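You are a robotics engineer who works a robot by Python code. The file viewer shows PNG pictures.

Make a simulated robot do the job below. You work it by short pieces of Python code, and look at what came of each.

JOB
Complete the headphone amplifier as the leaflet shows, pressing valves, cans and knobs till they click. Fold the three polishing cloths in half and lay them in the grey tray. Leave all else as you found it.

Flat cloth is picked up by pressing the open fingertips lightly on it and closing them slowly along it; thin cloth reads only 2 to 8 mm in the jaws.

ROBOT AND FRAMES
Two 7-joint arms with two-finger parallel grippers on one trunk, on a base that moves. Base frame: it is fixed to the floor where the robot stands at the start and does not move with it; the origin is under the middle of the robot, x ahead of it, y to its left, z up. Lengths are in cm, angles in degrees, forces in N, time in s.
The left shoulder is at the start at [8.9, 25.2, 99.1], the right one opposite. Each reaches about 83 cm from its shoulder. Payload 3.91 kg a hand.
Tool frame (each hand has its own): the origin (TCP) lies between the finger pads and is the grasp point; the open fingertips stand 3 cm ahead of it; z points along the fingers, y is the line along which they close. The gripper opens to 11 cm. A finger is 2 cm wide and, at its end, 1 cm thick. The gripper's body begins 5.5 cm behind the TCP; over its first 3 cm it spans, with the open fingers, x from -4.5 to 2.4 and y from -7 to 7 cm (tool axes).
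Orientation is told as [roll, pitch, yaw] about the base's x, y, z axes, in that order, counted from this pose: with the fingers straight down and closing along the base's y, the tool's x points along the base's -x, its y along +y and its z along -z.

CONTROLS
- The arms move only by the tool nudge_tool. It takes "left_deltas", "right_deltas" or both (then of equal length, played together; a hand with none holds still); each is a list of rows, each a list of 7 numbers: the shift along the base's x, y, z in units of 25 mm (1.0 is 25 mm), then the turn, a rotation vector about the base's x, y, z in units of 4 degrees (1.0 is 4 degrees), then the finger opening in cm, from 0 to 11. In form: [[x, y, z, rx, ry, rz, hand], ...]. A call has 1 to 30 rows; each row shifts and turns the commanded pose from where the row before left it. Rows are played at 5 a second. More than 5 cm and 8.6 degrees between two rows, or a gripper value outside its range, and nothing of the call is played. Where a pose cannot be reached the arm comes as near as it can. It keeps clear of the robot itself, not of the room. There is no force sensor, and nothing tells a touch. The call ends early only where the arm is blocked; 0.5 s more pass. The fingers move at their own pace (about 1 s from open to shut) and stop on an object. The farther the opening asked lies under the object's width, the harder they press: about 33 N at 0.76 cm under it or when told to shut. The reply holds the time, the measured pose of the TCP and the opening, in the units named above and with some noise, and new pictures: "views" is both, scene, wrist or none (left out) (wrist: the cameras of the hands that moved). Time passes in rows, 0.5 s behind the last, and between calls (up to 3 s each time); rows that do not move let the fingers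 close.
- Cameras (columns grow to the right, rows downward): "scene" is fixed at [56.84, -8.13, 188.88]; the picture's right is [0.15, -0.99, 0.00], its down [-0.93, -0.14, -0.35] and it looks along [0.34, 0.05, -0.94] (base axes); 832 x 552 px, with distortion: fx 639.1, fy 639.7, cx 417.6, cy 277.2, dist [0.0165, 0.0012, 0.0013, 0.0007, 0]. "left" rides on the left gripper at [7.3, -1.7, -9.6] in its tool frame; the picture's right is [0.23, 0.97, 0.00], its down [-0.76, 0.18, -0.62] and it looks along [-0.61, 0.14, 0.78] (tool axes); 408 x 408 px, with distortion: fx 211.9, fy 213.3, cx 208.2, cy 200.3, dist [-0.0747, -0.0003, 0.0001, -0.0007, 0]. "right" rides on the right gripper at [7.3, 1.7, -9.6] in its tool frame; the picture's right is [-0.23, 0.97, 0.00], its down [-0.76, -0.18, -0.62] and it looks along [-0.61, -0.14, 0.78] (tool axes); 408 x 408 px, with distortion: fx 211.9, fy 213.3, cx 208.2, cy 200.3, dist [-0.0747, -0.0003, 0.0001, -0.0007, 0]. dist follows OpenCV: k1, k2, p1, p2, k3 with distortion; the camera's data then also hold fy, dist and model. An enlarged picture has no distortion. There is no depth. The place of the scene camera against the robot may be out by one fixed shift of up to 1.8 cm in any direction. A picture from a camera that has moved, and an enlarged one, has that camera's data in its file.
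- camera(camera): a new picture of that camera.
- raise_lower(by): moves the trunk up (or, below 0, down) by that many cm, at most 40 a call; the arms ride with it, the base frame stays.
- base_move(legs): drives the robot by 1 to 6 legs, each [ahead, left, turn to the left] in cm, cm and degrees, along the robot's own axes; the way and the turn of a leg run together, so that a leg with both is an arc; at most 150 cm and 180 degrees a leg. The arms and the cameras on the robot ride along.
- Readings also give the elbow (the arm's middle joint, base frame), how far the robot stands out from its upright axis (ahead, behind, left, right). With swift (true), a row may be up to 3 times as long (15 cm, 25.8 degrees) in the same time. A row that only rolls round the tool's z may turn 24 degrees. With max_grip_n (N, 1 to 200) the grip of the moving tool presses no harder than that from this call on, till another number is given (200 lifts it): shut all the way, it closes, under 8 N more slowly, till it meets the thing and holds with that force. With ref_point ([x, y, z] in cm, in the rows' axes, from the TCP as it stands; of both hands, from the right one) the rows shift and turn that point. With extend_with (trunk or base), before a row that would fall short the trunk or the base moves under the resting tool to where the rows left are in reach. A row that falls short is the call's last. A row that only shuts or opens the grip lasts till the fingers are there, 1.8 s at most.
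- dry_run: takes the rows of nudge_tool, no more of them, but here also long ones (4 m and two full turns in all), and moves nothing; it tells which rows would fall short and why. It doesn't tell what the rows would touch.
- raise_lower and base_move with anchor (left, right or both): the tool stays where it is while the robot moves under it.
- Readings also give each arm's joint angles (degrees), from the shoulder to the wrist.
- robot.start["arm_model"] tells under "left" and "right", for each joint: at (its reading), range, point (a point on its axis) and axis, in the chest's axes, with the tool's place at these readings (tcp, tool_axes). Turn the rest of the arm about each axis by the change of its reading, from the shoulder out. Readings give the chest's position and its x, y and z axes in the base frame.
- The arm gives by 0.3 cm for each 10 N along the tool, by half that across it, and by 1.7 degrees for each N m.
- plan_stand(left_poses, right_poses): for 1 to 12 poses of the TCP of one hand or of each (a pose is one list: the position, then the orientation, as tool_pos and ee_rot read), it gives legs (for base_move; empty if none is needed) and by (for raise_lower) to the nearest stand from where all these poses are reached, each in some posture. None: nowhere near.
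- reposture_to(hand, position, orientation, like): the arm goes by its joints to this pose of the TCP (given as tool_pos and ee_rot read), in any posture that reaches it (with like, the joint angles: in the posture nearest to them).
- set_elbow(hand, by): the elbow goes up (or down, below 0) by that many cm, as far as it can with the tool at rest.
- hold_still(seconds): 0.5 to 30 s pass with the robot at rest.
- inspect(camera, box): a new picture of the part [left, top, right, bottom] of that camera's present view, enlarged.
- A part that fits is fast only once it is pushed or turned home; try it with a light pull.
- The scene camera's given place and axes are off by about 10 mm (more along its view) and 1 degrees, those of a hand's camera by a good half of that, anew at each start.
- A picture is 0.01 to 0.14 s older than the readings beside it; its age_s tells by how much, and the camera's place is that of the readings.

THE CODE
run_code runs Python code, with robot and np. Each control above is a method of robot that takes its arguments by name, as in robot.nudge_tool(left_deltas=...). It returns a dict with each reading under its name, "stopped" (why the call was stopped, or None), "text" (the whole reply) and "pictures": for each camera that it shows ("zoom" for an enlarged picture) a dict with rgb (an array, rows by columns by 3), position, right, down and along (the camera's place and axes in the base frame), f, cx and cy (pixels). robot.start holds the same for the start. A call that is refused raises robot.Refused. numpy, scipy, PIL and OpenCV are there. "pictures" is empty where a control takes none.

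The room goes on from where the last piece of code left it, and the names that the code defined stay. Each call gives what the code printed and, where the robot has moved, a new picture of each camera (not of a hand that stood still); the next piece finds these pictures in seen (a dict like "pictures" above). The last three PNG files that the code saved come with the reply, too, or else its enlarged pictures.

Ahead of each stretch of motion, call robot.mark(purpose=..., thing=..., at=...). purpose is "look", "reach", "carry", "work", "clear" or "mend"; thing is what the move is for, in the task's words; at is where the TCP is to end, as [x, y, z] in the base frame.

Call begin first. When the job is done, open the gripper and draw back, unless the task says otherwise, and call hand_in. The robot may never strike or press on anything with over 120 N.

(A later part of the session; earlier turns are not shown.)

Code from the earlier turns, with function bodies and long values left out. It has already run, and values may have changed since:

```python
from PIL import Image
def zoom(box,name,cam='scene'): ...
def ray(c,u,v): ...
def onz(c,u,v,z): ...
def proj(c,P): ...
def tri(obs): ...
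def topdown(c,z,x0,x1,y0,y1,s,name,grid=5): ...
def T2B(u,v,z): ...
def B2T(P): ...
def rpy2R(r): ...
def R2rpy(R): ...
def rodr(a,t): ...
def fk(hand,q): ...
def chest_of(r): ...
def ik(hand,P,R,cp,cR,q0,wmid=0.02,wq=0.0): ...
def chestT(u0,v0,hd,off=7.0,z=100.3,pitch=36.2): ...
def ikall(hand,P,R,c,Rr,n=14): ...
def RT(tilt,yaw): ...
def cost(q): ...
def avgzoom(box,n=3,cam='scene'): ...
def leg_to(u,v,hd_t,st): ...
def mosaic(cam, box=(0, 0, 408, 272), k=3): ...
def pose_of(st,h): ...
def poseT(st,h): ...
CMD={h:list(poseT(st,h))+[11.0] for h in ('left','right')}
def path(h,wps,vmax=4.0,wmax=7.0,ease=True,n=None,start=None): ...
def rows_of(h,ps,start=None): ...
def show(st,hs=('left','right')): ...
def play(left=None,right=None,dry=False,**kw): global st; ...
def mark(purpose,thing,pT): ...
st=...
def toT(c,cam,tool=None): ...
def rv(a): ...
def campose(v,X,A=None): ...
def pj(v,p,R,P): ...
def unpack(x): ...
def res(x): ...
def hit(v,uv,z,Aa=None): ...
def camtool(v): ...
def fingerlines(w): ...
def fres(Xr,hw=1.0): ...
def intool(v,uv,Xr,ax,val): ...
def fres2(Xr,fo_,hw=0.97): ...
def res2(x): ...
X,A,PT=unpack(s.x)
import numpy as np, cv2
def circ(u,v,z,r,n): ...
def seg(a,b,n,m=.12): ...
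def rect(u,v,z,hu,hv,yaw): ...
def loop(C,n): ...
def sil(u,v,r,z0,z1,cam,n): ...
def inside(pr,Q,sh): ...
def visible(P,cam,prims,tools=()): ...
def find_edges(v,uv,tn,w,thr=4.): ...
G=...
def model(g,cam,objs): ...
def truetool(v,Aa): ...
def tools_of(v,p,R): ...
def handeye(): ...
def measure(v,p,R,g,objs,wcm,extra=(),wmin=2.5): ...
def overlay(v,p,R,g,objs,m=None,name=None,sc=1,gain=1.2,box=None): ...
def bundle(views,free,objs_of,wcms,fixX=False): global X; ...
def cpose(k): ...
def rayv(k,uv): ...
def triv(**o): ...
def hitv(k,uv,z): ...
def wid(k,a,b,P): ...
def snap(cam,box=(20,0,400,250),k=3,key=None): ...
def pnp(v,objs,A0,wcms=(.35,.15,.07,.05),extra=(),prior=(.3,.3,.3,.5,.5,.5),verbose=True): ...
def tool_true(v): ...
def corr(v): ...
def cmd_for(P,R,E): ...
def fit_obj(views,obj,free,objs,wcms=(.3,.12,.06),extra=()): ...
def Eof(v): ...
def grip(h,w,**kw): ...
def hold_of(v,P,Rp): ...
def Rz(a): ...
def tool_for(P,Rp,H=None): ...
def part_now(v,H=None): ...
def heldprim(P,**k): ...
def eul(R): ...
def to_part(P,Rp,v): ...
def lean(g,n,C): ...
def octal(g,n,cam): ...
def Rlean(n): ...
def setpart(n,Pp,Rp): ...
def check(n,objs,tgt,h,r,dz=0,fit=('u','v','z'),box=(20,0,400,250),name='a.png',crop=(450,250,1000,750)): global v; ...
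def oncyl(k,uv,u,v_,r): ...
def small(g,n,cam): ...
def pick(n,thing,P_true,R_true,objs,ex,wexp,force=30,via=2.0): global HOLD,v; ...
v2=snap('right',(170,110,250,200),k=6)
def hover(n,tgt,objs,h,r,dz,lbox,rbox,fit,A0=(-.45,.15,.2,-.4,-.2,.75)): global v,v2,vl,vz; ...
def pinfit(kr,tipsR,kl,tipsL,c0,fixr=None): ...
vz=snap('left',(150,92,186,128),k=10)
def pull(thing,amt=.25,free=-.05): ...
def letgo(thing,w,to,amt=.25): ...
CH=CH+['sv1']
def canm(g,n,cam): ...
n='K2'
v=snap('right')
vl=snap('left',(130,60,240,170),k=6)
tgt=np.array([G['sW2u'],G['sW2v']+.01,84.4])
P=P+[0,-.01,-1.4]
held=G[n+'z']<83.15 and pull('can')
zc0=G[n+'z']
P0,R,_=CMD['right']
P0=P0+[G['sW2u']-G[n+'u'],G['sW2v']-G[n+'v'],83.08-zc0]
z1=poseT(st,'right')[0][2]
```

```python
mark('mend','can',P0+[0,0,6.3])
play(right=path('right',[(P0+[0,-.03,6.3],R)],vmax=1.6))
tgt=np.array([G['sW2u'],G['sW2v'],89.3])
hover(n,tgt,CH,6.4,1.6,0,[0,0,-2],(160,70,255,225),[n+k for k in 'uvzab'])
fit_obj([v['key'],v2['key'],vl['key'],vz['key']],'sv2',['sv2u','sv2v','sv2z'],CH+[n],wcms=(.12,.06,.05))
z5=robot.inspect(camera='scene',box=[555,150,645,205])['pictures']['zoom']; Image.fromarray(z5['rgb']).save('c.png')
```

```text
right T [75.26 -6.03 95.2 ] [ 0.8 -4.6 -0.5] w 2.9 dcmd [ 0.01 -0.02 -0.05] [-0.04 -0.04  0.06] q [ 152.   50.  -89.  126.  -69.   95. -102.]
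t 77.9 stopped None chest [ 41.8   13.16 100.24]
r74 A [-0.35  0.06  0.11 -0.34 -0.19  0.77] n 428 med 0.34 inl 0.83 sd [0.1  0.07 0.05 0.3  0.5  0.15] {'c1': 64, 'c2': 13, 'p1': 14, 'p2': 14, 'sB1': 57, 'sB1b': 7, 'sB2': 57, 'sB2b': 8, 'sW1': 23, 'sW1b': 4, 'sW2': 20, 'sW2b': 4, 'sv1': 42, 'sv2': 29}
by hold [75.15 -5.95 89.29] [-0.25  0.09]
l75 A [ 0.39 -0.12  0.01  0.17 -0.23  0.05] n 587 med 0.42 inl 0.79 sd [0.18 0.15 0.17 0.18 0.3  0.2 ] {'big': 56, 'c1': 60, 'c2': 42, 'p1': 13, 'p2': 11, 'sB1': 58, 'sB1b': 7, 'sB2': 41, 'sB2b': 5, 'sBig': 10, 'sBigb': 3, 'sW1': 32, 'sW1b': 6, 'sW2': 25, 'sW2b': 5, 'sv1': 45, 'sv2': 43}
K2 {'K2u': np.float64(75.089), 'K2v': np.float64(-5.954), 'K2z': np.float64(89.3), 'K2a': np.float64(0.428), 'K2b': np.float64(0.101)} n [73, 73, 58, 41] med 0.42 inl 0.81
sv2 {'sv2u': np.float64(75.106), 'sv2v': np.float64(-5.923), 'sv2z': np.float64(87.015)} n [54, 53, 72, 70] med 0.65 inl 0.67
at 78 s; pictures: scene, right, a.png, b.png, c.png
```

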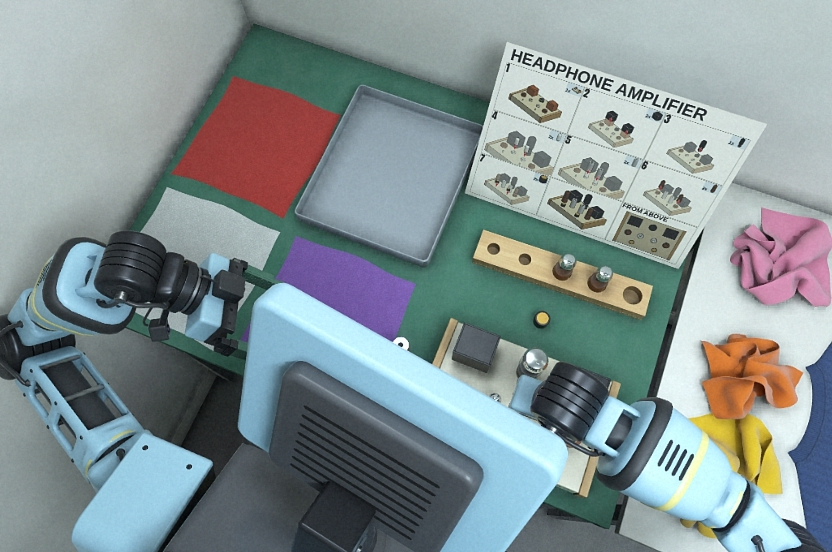

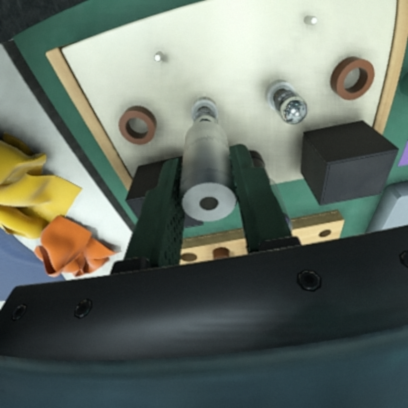

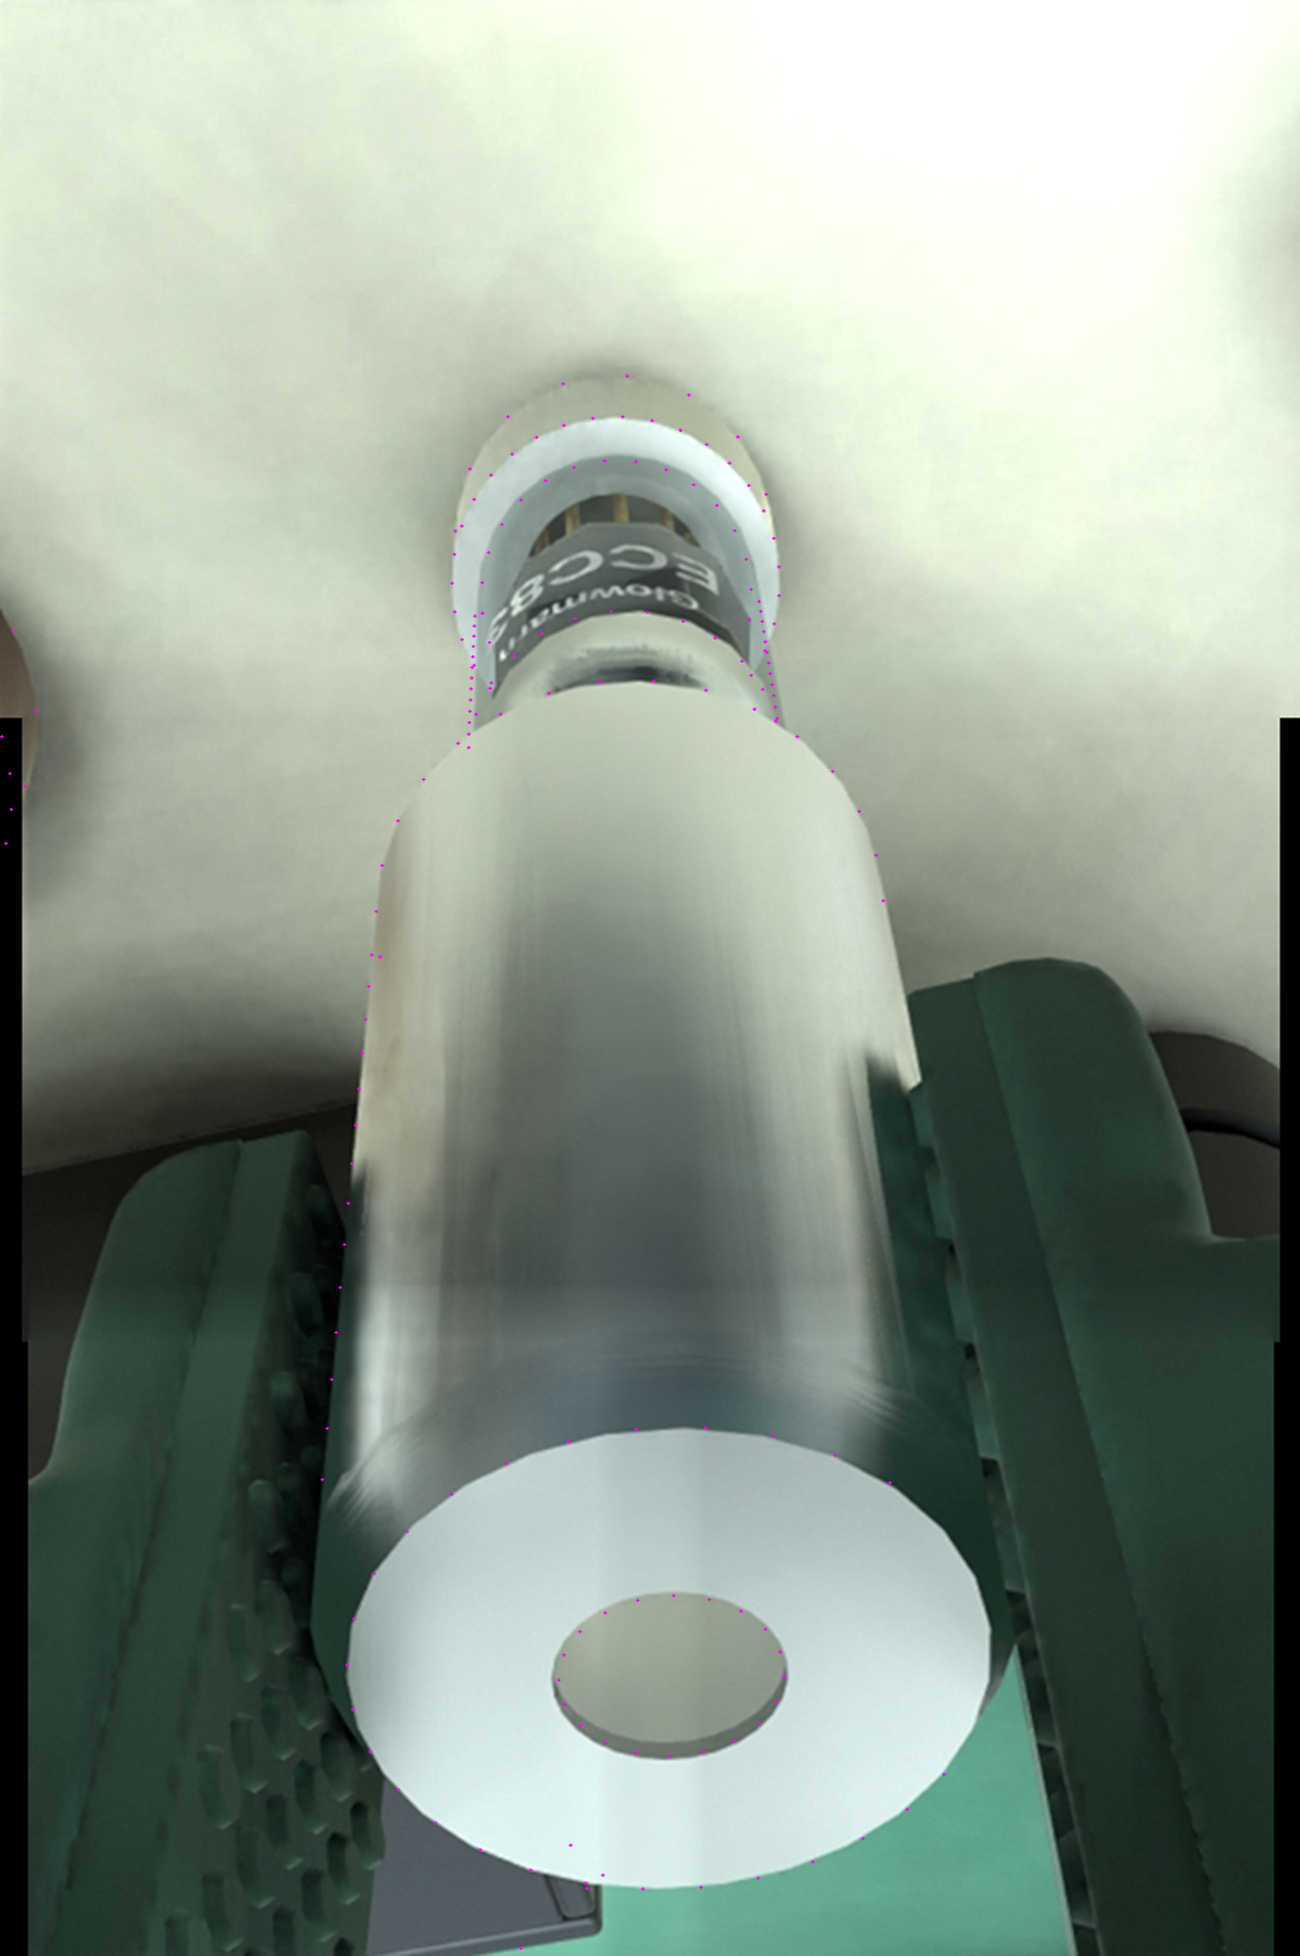

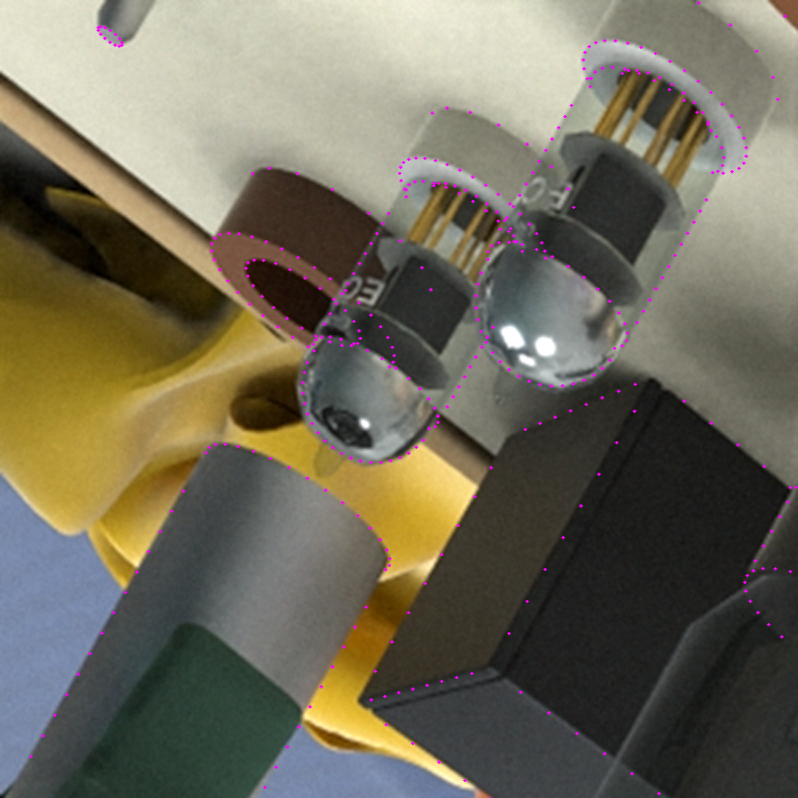

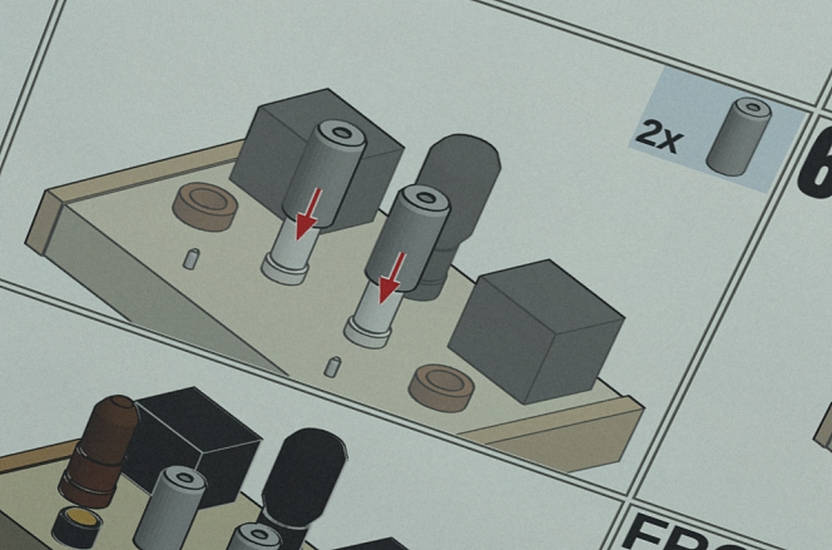

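```python
HOLD=hold_of(v,[G[n+'u'],G[n+'v'],G[n+'z']],Rlean(n)); print(HOLD[0])
tgt=np.array([G['sW2u'],G['sW2v'],84.3]); P,R=to_part(tgt,np.eye(3),v)
mark('mend','can',P-[0,0,1.2])
play(right=path('right',[(P+[0,0,3.9],R),(P,R)],vmax=1.3))
Pp,Rp=check(n,CH,tgt,6.4,1.6,0,fit=('u','v','z'),crop=(520,300,920,780),name='c.png')
err=np.array([G['sW2u']-G[n+'u'],G['sW2v']-G[n+'v']]); print(err)
P0=P+[err[0],err[1],83.08-G[n+'z']]
play(right=path('right',[(P0+[0,0,.7],R),(P0+[0,0,.05],R)],vmax=.4,ease=False))
Pp,Rp=check(n,CH,tgt-[0,0,1.1],6.4,1.6,0,fit=('u','v','z'),crop=(520,300,920,780))
```

```text
[0.39 0.03 6.02]
right T [75.26 -6.11 90.2 ] [ 0.8 -5.1 -0.5] w 2.9 dcmd [ 0.   -0.1  -0.05] [-0.14 -0.11  0.06] q [ 146.   51.  -92.  131.  -76.   91. -100.]
t 79.2 stopped None chest [ 41.8   13.15 100.25]
r78 A [-0.37  0.11  0.23 -0.35 -0.06  0.79] n 314 med 0.27 inl 0.84 sd [0.06 0.04 0.04 0.23 0.53 0.13] {'c1': 26, 'c2': 14, 'p1': 12, 'p2': 14, 'sB1': 60, 'sB1b': 7, 'sB2': 57, 'sB2b': 7, 'sW1': 24, 'sW1b': 4, 'sW2b': 1, 'sv1': 38}
part by hold [75.12 -5.96 84.42] lean [0.1  0.07]
K2 {'K2u': np.float64(75.138), 'K2v': np.float64(-5.966), 'K2z': np.float64(84.398)} n [70] med 0.25 inl 0.97
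[0.01 0.02]
right T [75.3  -6.06 88.96] [ 0.8 -5.2 -0.5] w 2.9 dcmd [ 0.03 -0.06 -0.02] [-0.14 -0.21  0.06] q [ 146.   51.  -94.  132.  -78.   89. -100.]
t 80.5 stopped None chest [ 41.79  13.16 100.27]
r79 A [-0.38  0.11  0.24 -0.33 -0.08  0.78] n 284 med 0.28 inl 0.86 sd [0.05 0.04 0.03 0.23 0.5  0.14] {'c1': 21, 'c2': 12, 'p1': 10, 'p2': 14, 'sB1': 45, 'sB1b': 7, 'sB2': 57, 'sB2b': 7, 'sW1': 24, 'sW1b': 4, 'sv1': 42}
part by hold [75.16 -5.92 83.18] lean [0.02 0.07]
K2 {'K2u': np.float64(75.175), 'K2v': np.float64(-5.925), 'K2z': np.float64(83.16)} n [73] med 0.22 inl 0.97
at 80 s; pictures: scene, right, c.png, a.png
```

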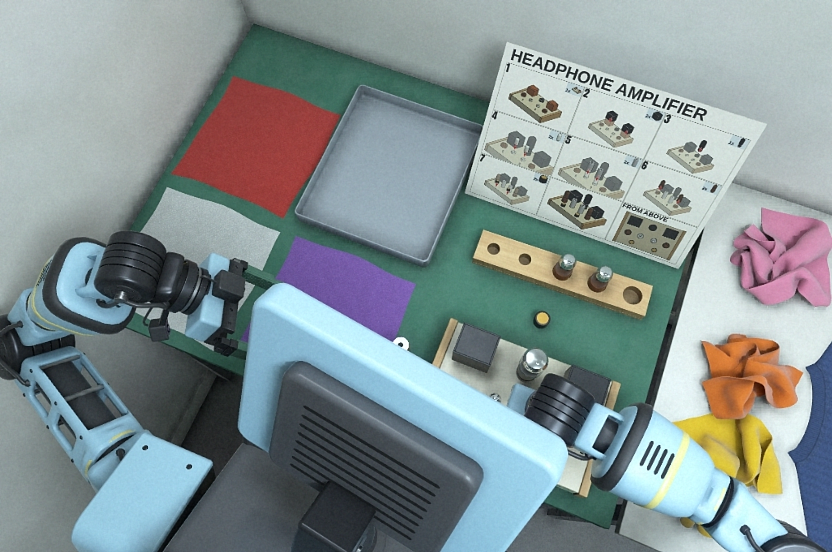

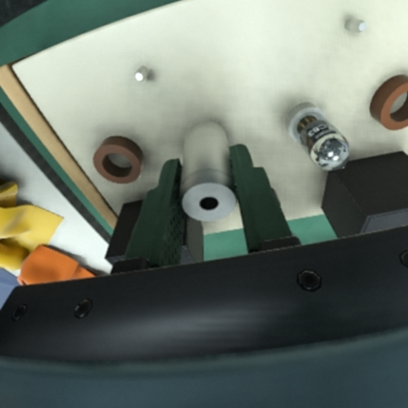

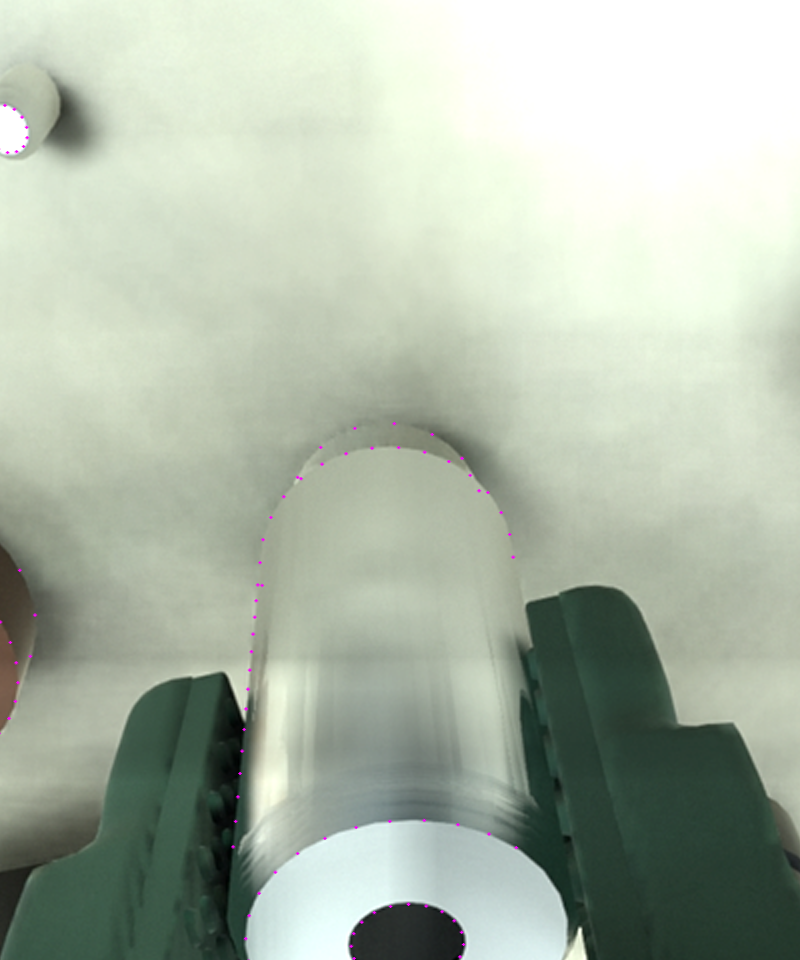

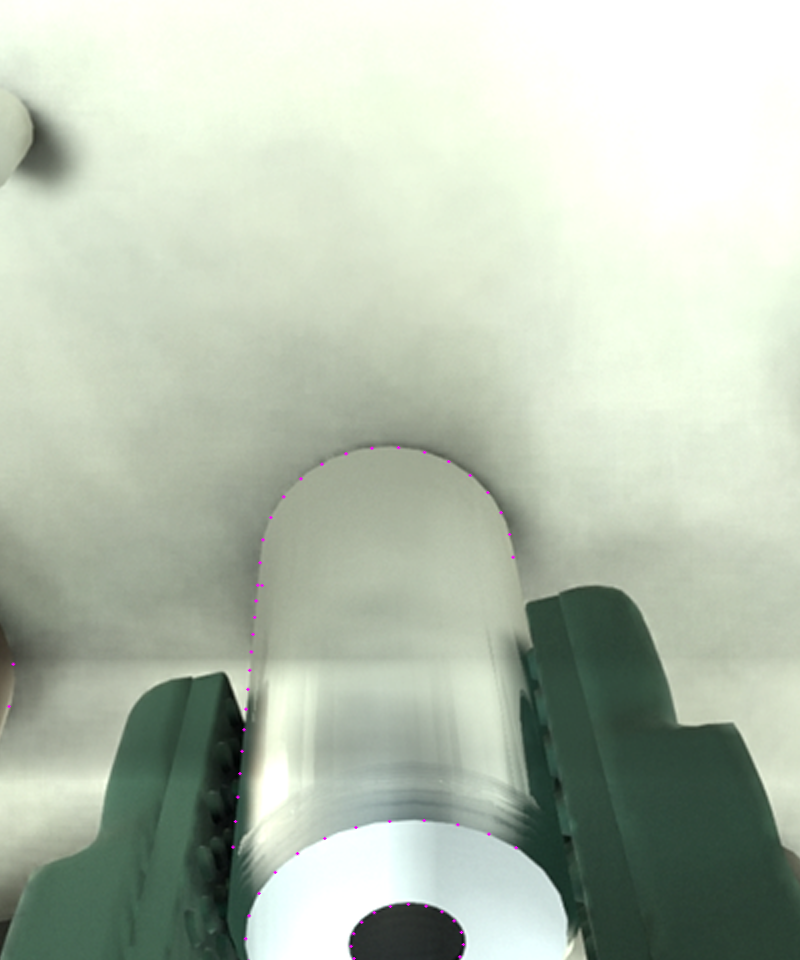

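```python
mark('work','can',P0)
play(right=path('right',[(P0-[0,0,1.1],R)],vmax=.4,ease=False)); z1=poseT(st,'right')[0][2]
Pp,Rp=check(n,CH,tgt-[0,0,1.3],6.4,1.6,0,fit=('u','v','z','a'),crop=(520,300,920,780),name='c.png')
play(right=path('right',[(P0-[0,0,.15],R)],vmax=.5,ease=False))
Pp,Rp=check(n,CH,tgt-[0,0,1.3],6.4,1.6,0,fit=('u','v','z','a'),crop=(520,300,920,780),name='b.png')
mark('work','can, light pull',P0+[0,0,.5])
play(right=[[P0-[0,0,.15],R,0]]*2+path('right',[(P0+[0,0,.45],R)],vmax=.2,ease=False),max_grip_n=1.5)
Pp,Rp=check(n,CH,tgt-[0,0,1.3],6.4,1.6,0,fit=None,crop=(520,300,920,780))
for z_ in (83.08,Pp[2]):
    G.update({n+'u':G['sW2u'],n+'v':G['sW2v'],n+'z':z_,n+'a':.01,n+'b':.01}); fit_obj([v['key']],n,[n+k for k in 'uvz'],CH+[n],wcms=(.1,.06))
```

```text
right T [75.3  -6.08 88.85] [ 0.8 -5.3 -0.6] w 2.9 dcmd [ 0.02 -0.07  1.02] [-0.14 -0.31 -0.04] q [146.  51. -94. 132. -78.  89. -99.]
t 81.2 stopped None chest [ 41.69  13.18 100.28]
r80 A [-0.36  0.1   0.26 -0.33 -0.01  0.79] n 282 med 0.28 inl 0.85 sd [0.04 0.04 0.03 0.23 0.48 0.14] {'c1': 21, 'c2': 13, 'p1': 10, 'p2': 14, 'sB1': 43, 'sB1b': 7, 'sB2': 57, 'sB2b': 7, 'sW1': 25, 'sW1b': 3, 'sv1': 41}
part by hold [75.15 -5.95 83.08] lean [-0.09  0.05]
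K2 {'K2u': np.float64(75.159), 'K2v': np.float64(-5.956), 'K2z': np.float64(83.058), 'K2a': np.float64(0.079)} n [75] med 0.21 inl 0.97
right T [75.31 -6.07 88.85] [ 0.8 -5.3 -0.6] w 2.9 dcmd [ 0.03 -0.07  0.07] [-0.14 -0.31 -0.04] q [146.  51. -94. 132. -78.  89. -99.]
t 81.9 stopped None chest [ 41.8   13.16 100.23]
r81 A [-0.37  0.11  0.26 -0.34 -0.09  0.78] n 277 med 0.30 inl 0.86 sd [0.05 0.04 0.03 0.24 0.5  0.14] {'c1': 21, 'c2': 13, 'p1': 9, 'p2': 14, 'sB1': 43, 'sB1b': 7, 'sB2': 57, 'sB2b': 7, 'sW1': 24, 'sW1b': 3, 'sv1': 39}
part by hold [75.17 -5.95 83.08] lean [-0.1   0.03]
K2 {'K2u': np.float64(75.158), 'K2v': np.float64(-5.954), 'K2z': np.float64(83.063), 'K2a': np.float64(0.197)} n [74] med 0.21 inl 0.99
right T [75.3  -6.11 89.38] [ 0.9 -5.  -0.6] w 2.94 dcmd [ 0.03 -0.1  -0.  ] [-0.04 -0.01 -0.03] q [ 146.   51.  -93.  131.  -77.   90. -100.]
t 83.6 stopped None chest [ 41.79  13.16 100.25]
r82 A [-0.37  0.11  0.23 -0.34 -0.07  0.79] n 296 med 0.27 inl 0.85 sd [0.05 0.04 0.03 0.23 0.5  0.13] {'c1': 22, 'c2': 15, 'p1': 12, 'p2': 14, 'sB1': 52, 'sB1b': 7, 'sB2': 57, 'sB2b': 7, 'sW1': 23, 'sW1b': 3, 'sv1': 39}
part by hold [75.15 -5.95 83.61] lean [ 0.23 -0.08]
K2 {'K2u': np.float64(75.156), 'K2v': np.float64(-5.96), 'K2z': np.float64(83.282)} n [72] med 0.31 inl 0.89
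K2 {'K2u': np.float64(75.148), 'K2v': np.float64(-5.955), 'K2z': np.float64(83.322)} n [45] med 0.22 inl 0.91
at 84 s; pictures: scene, right, c.png, b.png, a.png
```

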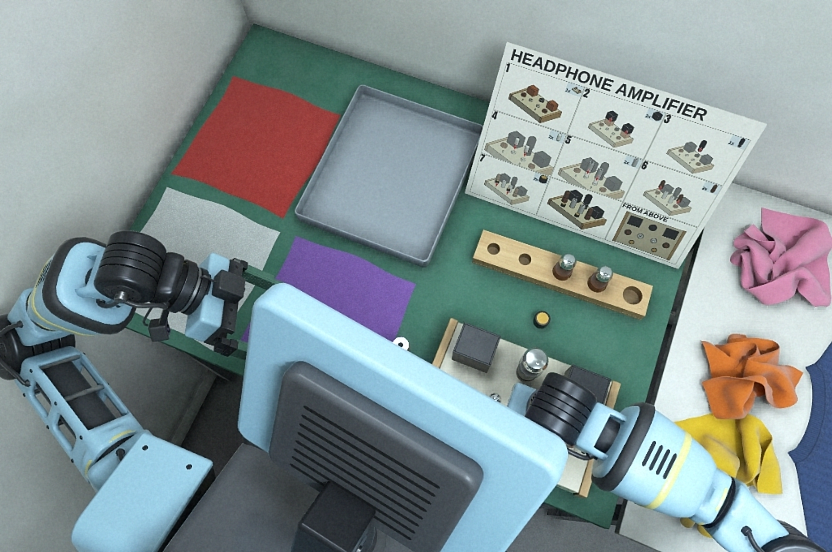

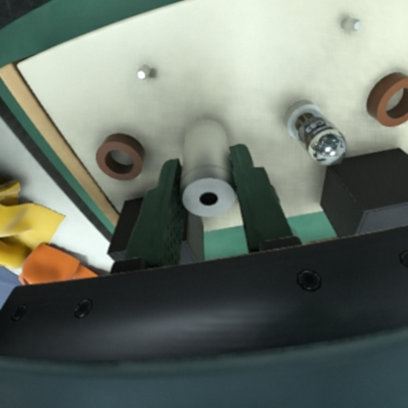

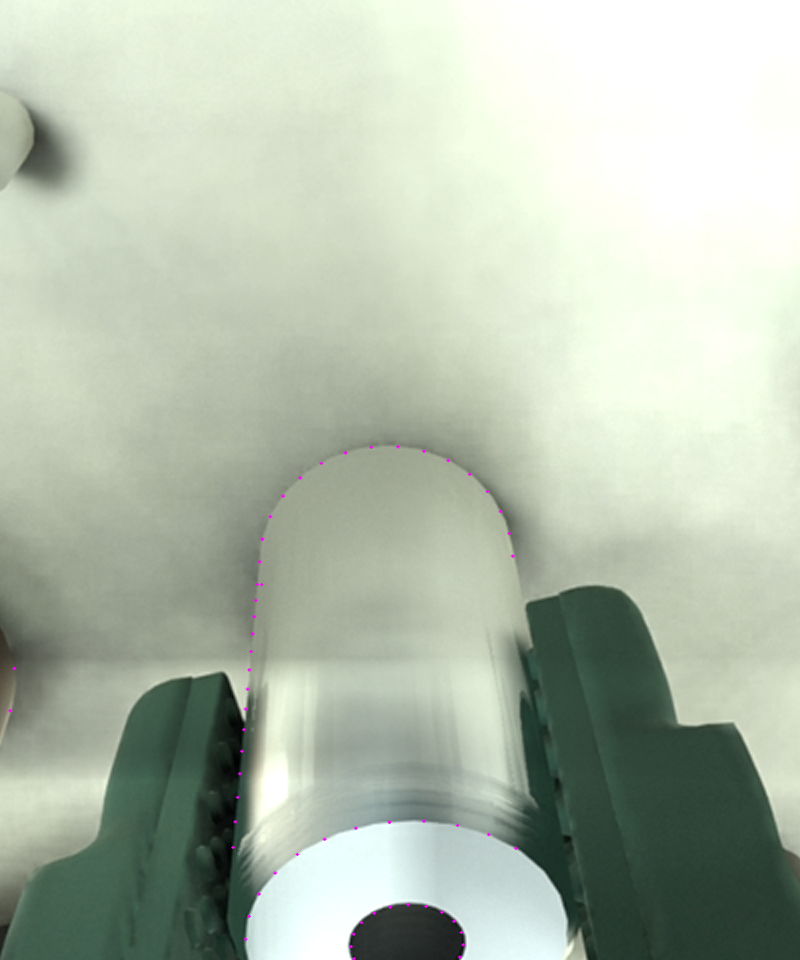

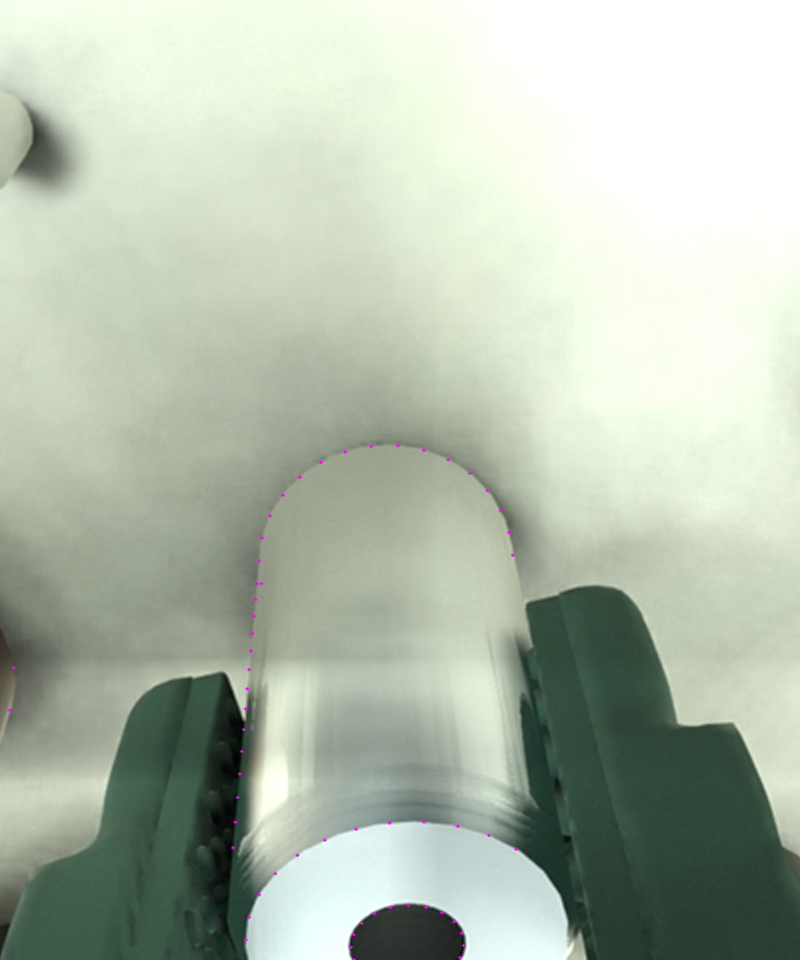

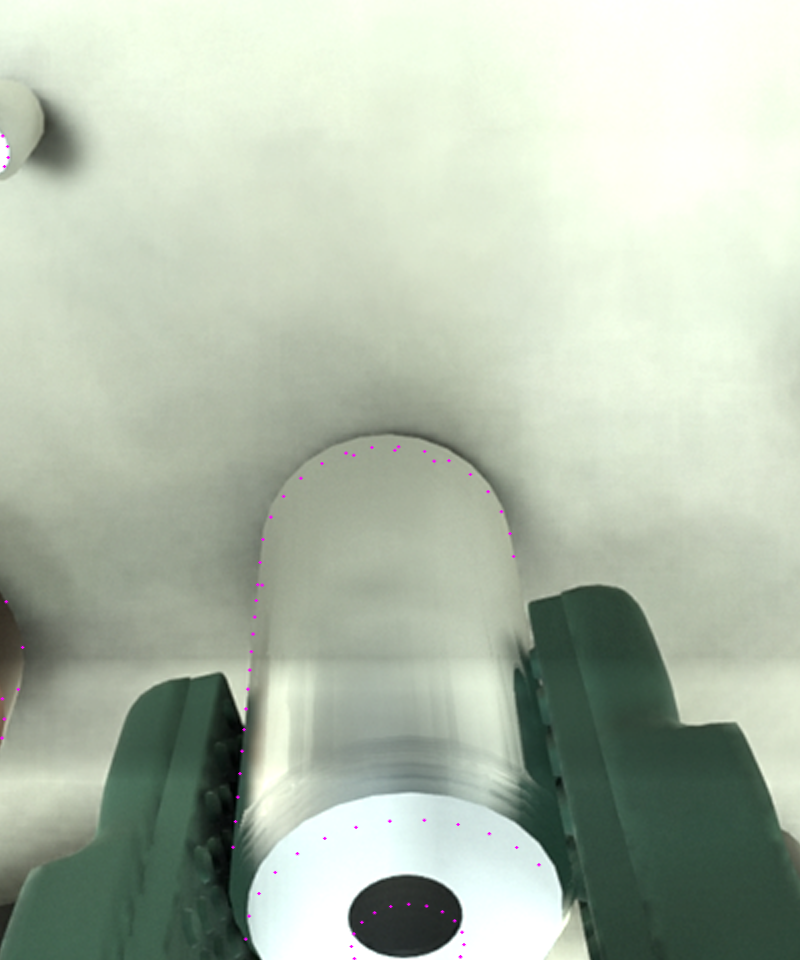

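```python
play(right=path('right',[(P0+[0,0,1.05],R)],vmax=.3,ease=False))
Pp,Rp=check(n,CH,tgt-[0,0,1.3],6.4,1.6,0,fit=None,crop=(520,300,920,780))
for z_ in (83.3,83.6,83.9):
    G.update({n+'u':G['sW2u'],n+'v':G['sW2v'],n+'z':z_,n+'a':.01,n+'b':.01}); fit_obj([v['key']],n,[n+k for k in 'uvz'],CH+[n],wcms=(.1,.06))
vl=snap('left',(130,60,240,170),k=6); pnp(vl,CH,A['l12'],extra=heldprim(tgt-[0,0,1.3],h=6.4,r=1.6),prior=(.05,.05,.05,.1,.1,.1))
vz=snap('left',(150,92,186,128),k=10); Image.fromarray(cv2.resize(vz['rgb'],None,fx=2,fy=2,interpolation=cv2.INTER_CUBIC)).save('b.png')
```

```text
right T [75.3  -6.13 89.95] [ 0.9 -4.9 -0.6] w 2.94 dcmd [ 0.03 -0.12 -0.03] [-0.04  0.09 -0.03] q [ 146.   51.  -92.  131.  -76.   90. -100.]
t 84.4 stopped None chest [ 41.8   13.15 100.24]
r83 A [-0.37  0.1   0.2  -0.35 -0.08  0.79] n 306 med 0.26 inl 0.86 sd [0.06 0.04 0.04 0.22 0.52 0.13] {'c1': 24, 'c2': 15, 'p1': 11, 'p2': 14, 'sB1': 59, 'sB1b': 7, 'sB2': 57, 'sB2b': 7, 'sW1': 23, 'sW1b': 3, 'sv1': 43}
part by hold [75.13 -5.97 84.15] lean [ 0.3  -0.08]
K2 {'K2u': np.float64(75.205), 'K2v': np.float64(-5.991), 'K2z': np.float64(83.331)} n [39] med 0.63 inl 0.67
K2 {'K2u': np.float64(75.149), 'K2v': np.float64(-5.975), 'K2z': np.float64(83.821)} n [71] med 0.32 inl 0.93
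K2 {'K2u': np.float64(75.148), 'K2v': np.float64(-5.975), 'K2z': np.float64(83.829)} n [74] med 0.34 inl 0.95
l84 A [ 0.4  -0.1   0.03  0.18 -0.22  0.01] n 451 med 0.31 inl 0.83 sd [0.18 0.15 0.18 0.2  0.3  0.22] {'big': 54, 'c1': 62, 'c2': 41, 'p1': 11, 'p2': 11, 'sB1': 58, 'sB1b': 7, 'sB2': 24, 'sB2b': 4, 'sBig': 10, 'sBigb': 3, 'sW1': 34, 'sW1b': 7, 'sv1': 47}
at 84 s; pictures: scene, right, a.png, b.png
```

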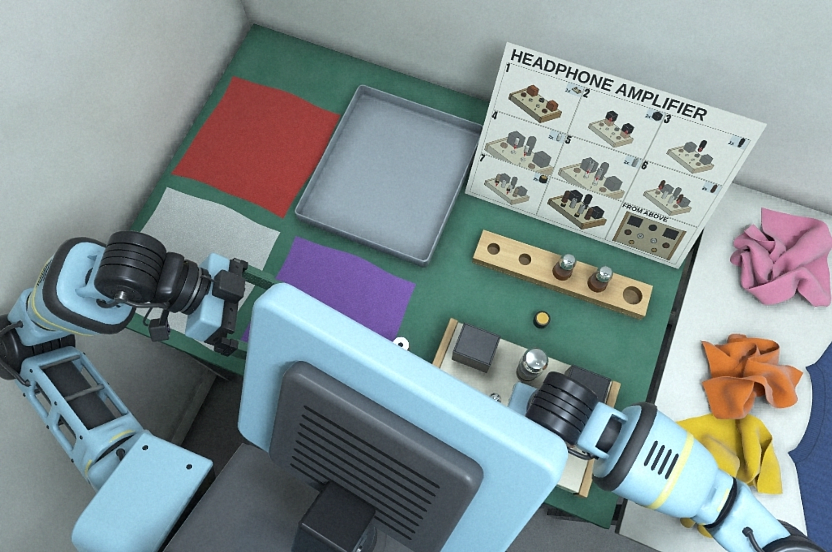

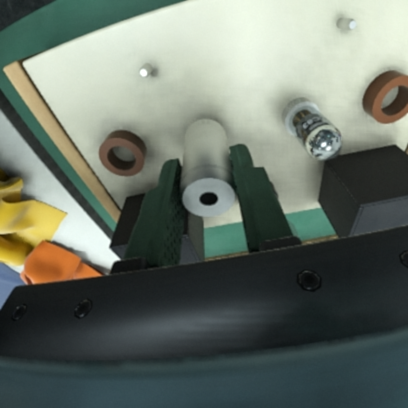

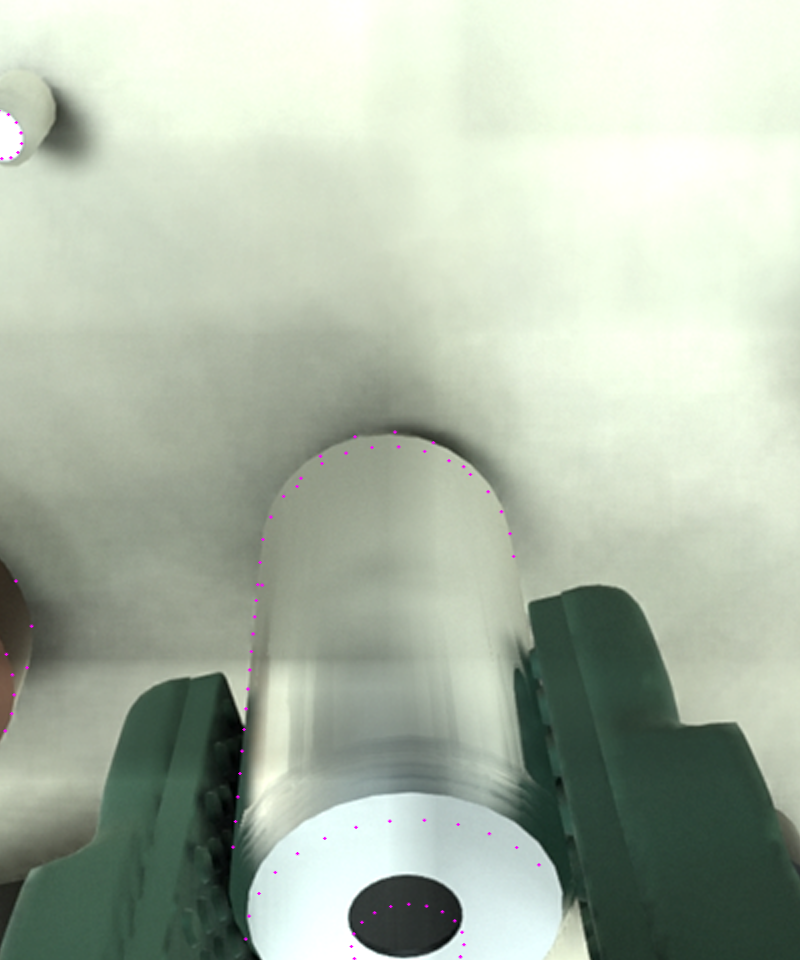

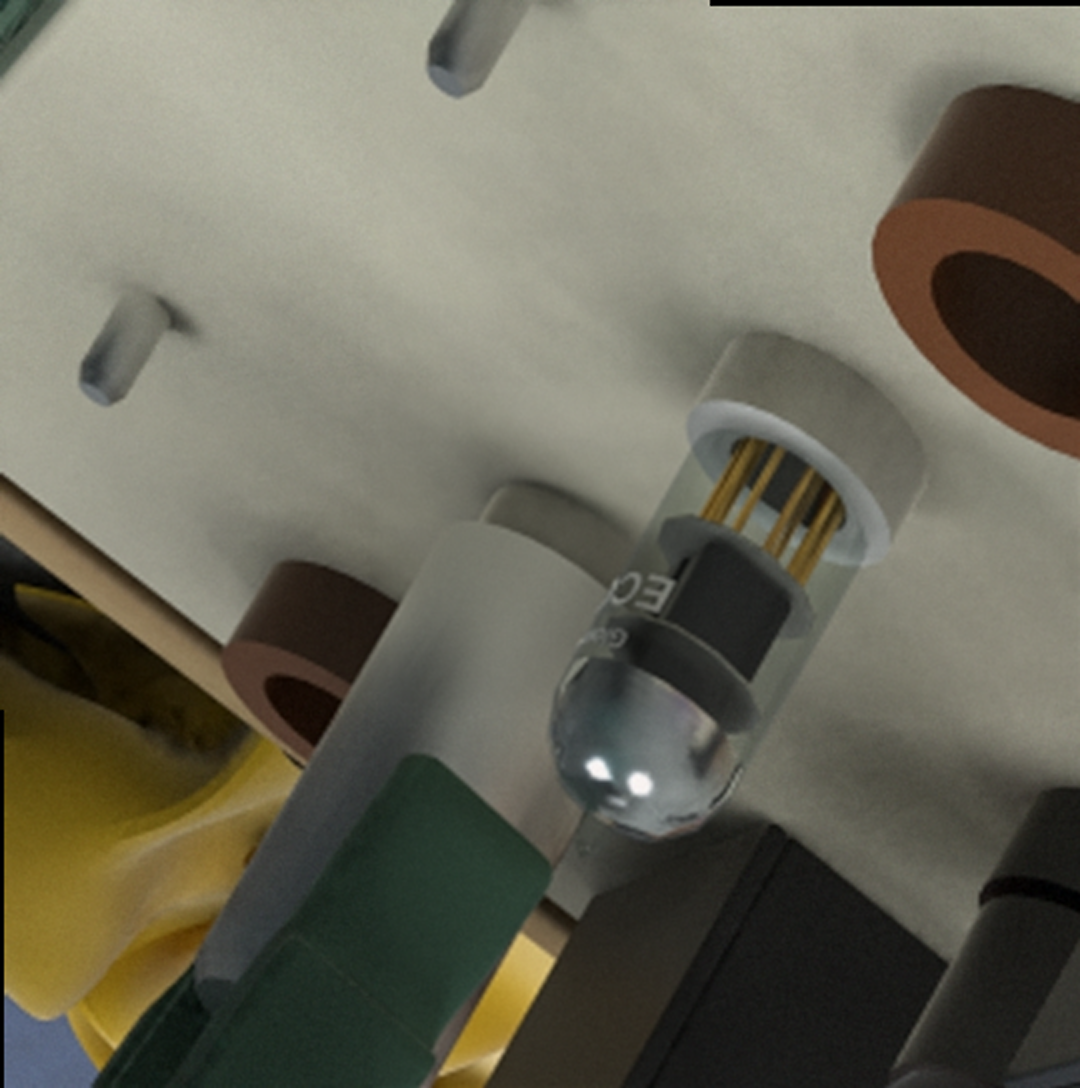

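```python
G.update({n+'a':.2,n+'b':.01}); HOLD=hold_of(v,[G[n+'u'],G[n+'v'],G[n+'z']],Rlean(n)); print(HOLD[0])
P,R,_=CMD['right']; P0=P+[G['sW2u']-G[n+'u'],G['sW2v']-G[n+'v'],83.06-G[n+'z']]
mark('mend','can',P0)
play(right=[[P,R,0]]+path('right',[(P0+[0,0,2.6],R)],vmax=.9,ease=False)+path('right',[(P0+[0,0,.8],R)],start=[P0+[0,0,2.6],R,0],vmax=.9,ease=False)+path('right',[(P0-[0,0,.7],R)],start=[P0+[0,0,.8],R,0],vmax=.4,ease=False),max_grip_n=30)
Pp,Rp=check(n,CH,tgt-[0,0,1.3],6.4,1.6,0,fit=('u','v','z','a'),crop=(520,300,920,780),name='c.png')
mark('work','can, light pull',P0+[0,0,.4])
play(right=path('right',[(P0-[0,0,.15],R)],vmax=.6,ease=False)+[[P0-[0,0,.15],R,0]]*7,max_grip_n=1.0)
Pp,Rp=check(n,CH,tgt-[0,0,1.3],6.4,1.6,0,fit=('u','v','z'),crop=(520,300,920,780),name='b.png')
play(right=path('right',[(P0+[0,0,.35],R)],vmax=.17,ease=False))
Pp,Rp=check(n,CH,tgt-[0,0,1.3],6.4,1.6,0,fit=None,crop=(520,300,920,780))
for z_ in (83.08,Pp[2]):
    G.update({n+'u':G['sW2u'],n+'v':G['sW2v'],n+'z':z_,n+'a':.01,n+'b':.01}); fit_obj([v['key']],n,[n+k for k in 'uvz'],CH+[n],wcms=(.2,.1,.06))
```

```text
[0.41 0.02 6.33]
right T [75.3  -6.12 89.18] [ 0.8 -5.  -0.6] w 2.9 dcmd [ 0.02 -0.14  0.66] [-0.14 -0.01 -0.04] q [ 146.   51.  -94.  131.  -78.   89. -100.]
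t 86.5 stopped None chest [ 41.71  13.17 100.26]
r86 A [-0.37  0.11  0.23 -0.32 -0.04  0.8 ] n 287 med 0.30 inl 0.85 sd [0.05 0.04 0.03 0.23 0.51 0.14] {'c1': 21, 'c2': 15, 'p1': 10, 'p2': 14, 'sB1': 48, 'sB1b': 7, 'sB2': 57, 'sB2b': 7, 'sW1': 23, 'sW1b': 3, 'sv1': 39}
part by hold [75.15 -5.96 83.08] lean [0.09 0.08]
K2 {'K2u': np.float64(75.158), 'K2v': np.float64(-5.963), 'K2z': np.float64(83.06), 'K2a': np.float64(0.061)} n [77] med 0.31 inl 0.95
right T [75.28 -6.1  89.06] [ 0.8 -5.1 -0.7] w 2.94 dcmd [ 0.01 -0.12 -0.01] [-0.14 -0.11 -0.14] q [146.  51. -94. 131. -78.  89. -99.]
t 88.2 stopped None chest [ 41.79  13.14 100.22]
r87 A [-0.37  0.1   0.23 -0.32 -0.08  0.79] n 286 med 0.28 inl 0.87 sd [0.05 0.04 0.03 0.23 0.51 0.14] {'c1': 23, 'c2': 15, 'p1': 9, 'p2': 14, 'sB1': 46, 'sB1b': 7, 'sB2': 57, 'sB2b': 7, 'sW1': 24, 'sW1b': 3, 'sv1': 43}
part by hold [75.17 -5.96 82.97] lean [-0.05  0.16]
K2 {'K2u': np.float64(75.161), 'K2v': np.float64(-5.96), 'K2z': np.float64(83.078)} n [78] med 0.40 inl 0.97
right T [75.29 -6.08 89.38] [ 0.8 -5.  -0.7] w 2.94 dcmd [ 0.01 -0.1  -0.19] [-0.14 -0.01 -0.14] q [ 146.   51.  -93.  131.  -77.   90. -100.]
t 89.2 stopped None chest [ 41.81  13.16 100.21]
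r88 A [-0.36  0.1   0.24 -0.32 -0.06  0.79] n 297 med 0.29 inl 0.85 sd [0.05 0.04 0.03 0.23 0.49 0.13] {'c1': 20, 'c2': 15, 'p1': 12, 'p2': 14, 'sB1': 52, 'sB1b': 7, 'sB2': 57, 'sB2b': 7, 'sW1': 24, 'sW1b': 3, 'sv1': 40}
part by hold [75.14 -5.95 83.3 ] lean [0.13 0.09]
K2 {'K2u': np.float64(75.161), 'K2v': np.float64(-5.953), 'K2z': np.float64(83.075)} n [76] med 0.41 inl 0.99
K2 {'K2u': np.float64(75.162), 'K2v': np.float64(-5.953), 'K2z': np.float64(83.075)} n [76] med 0.41 inl 0.99
at 89 s; pictures: scene, right, c.png, b.png, a.png
```

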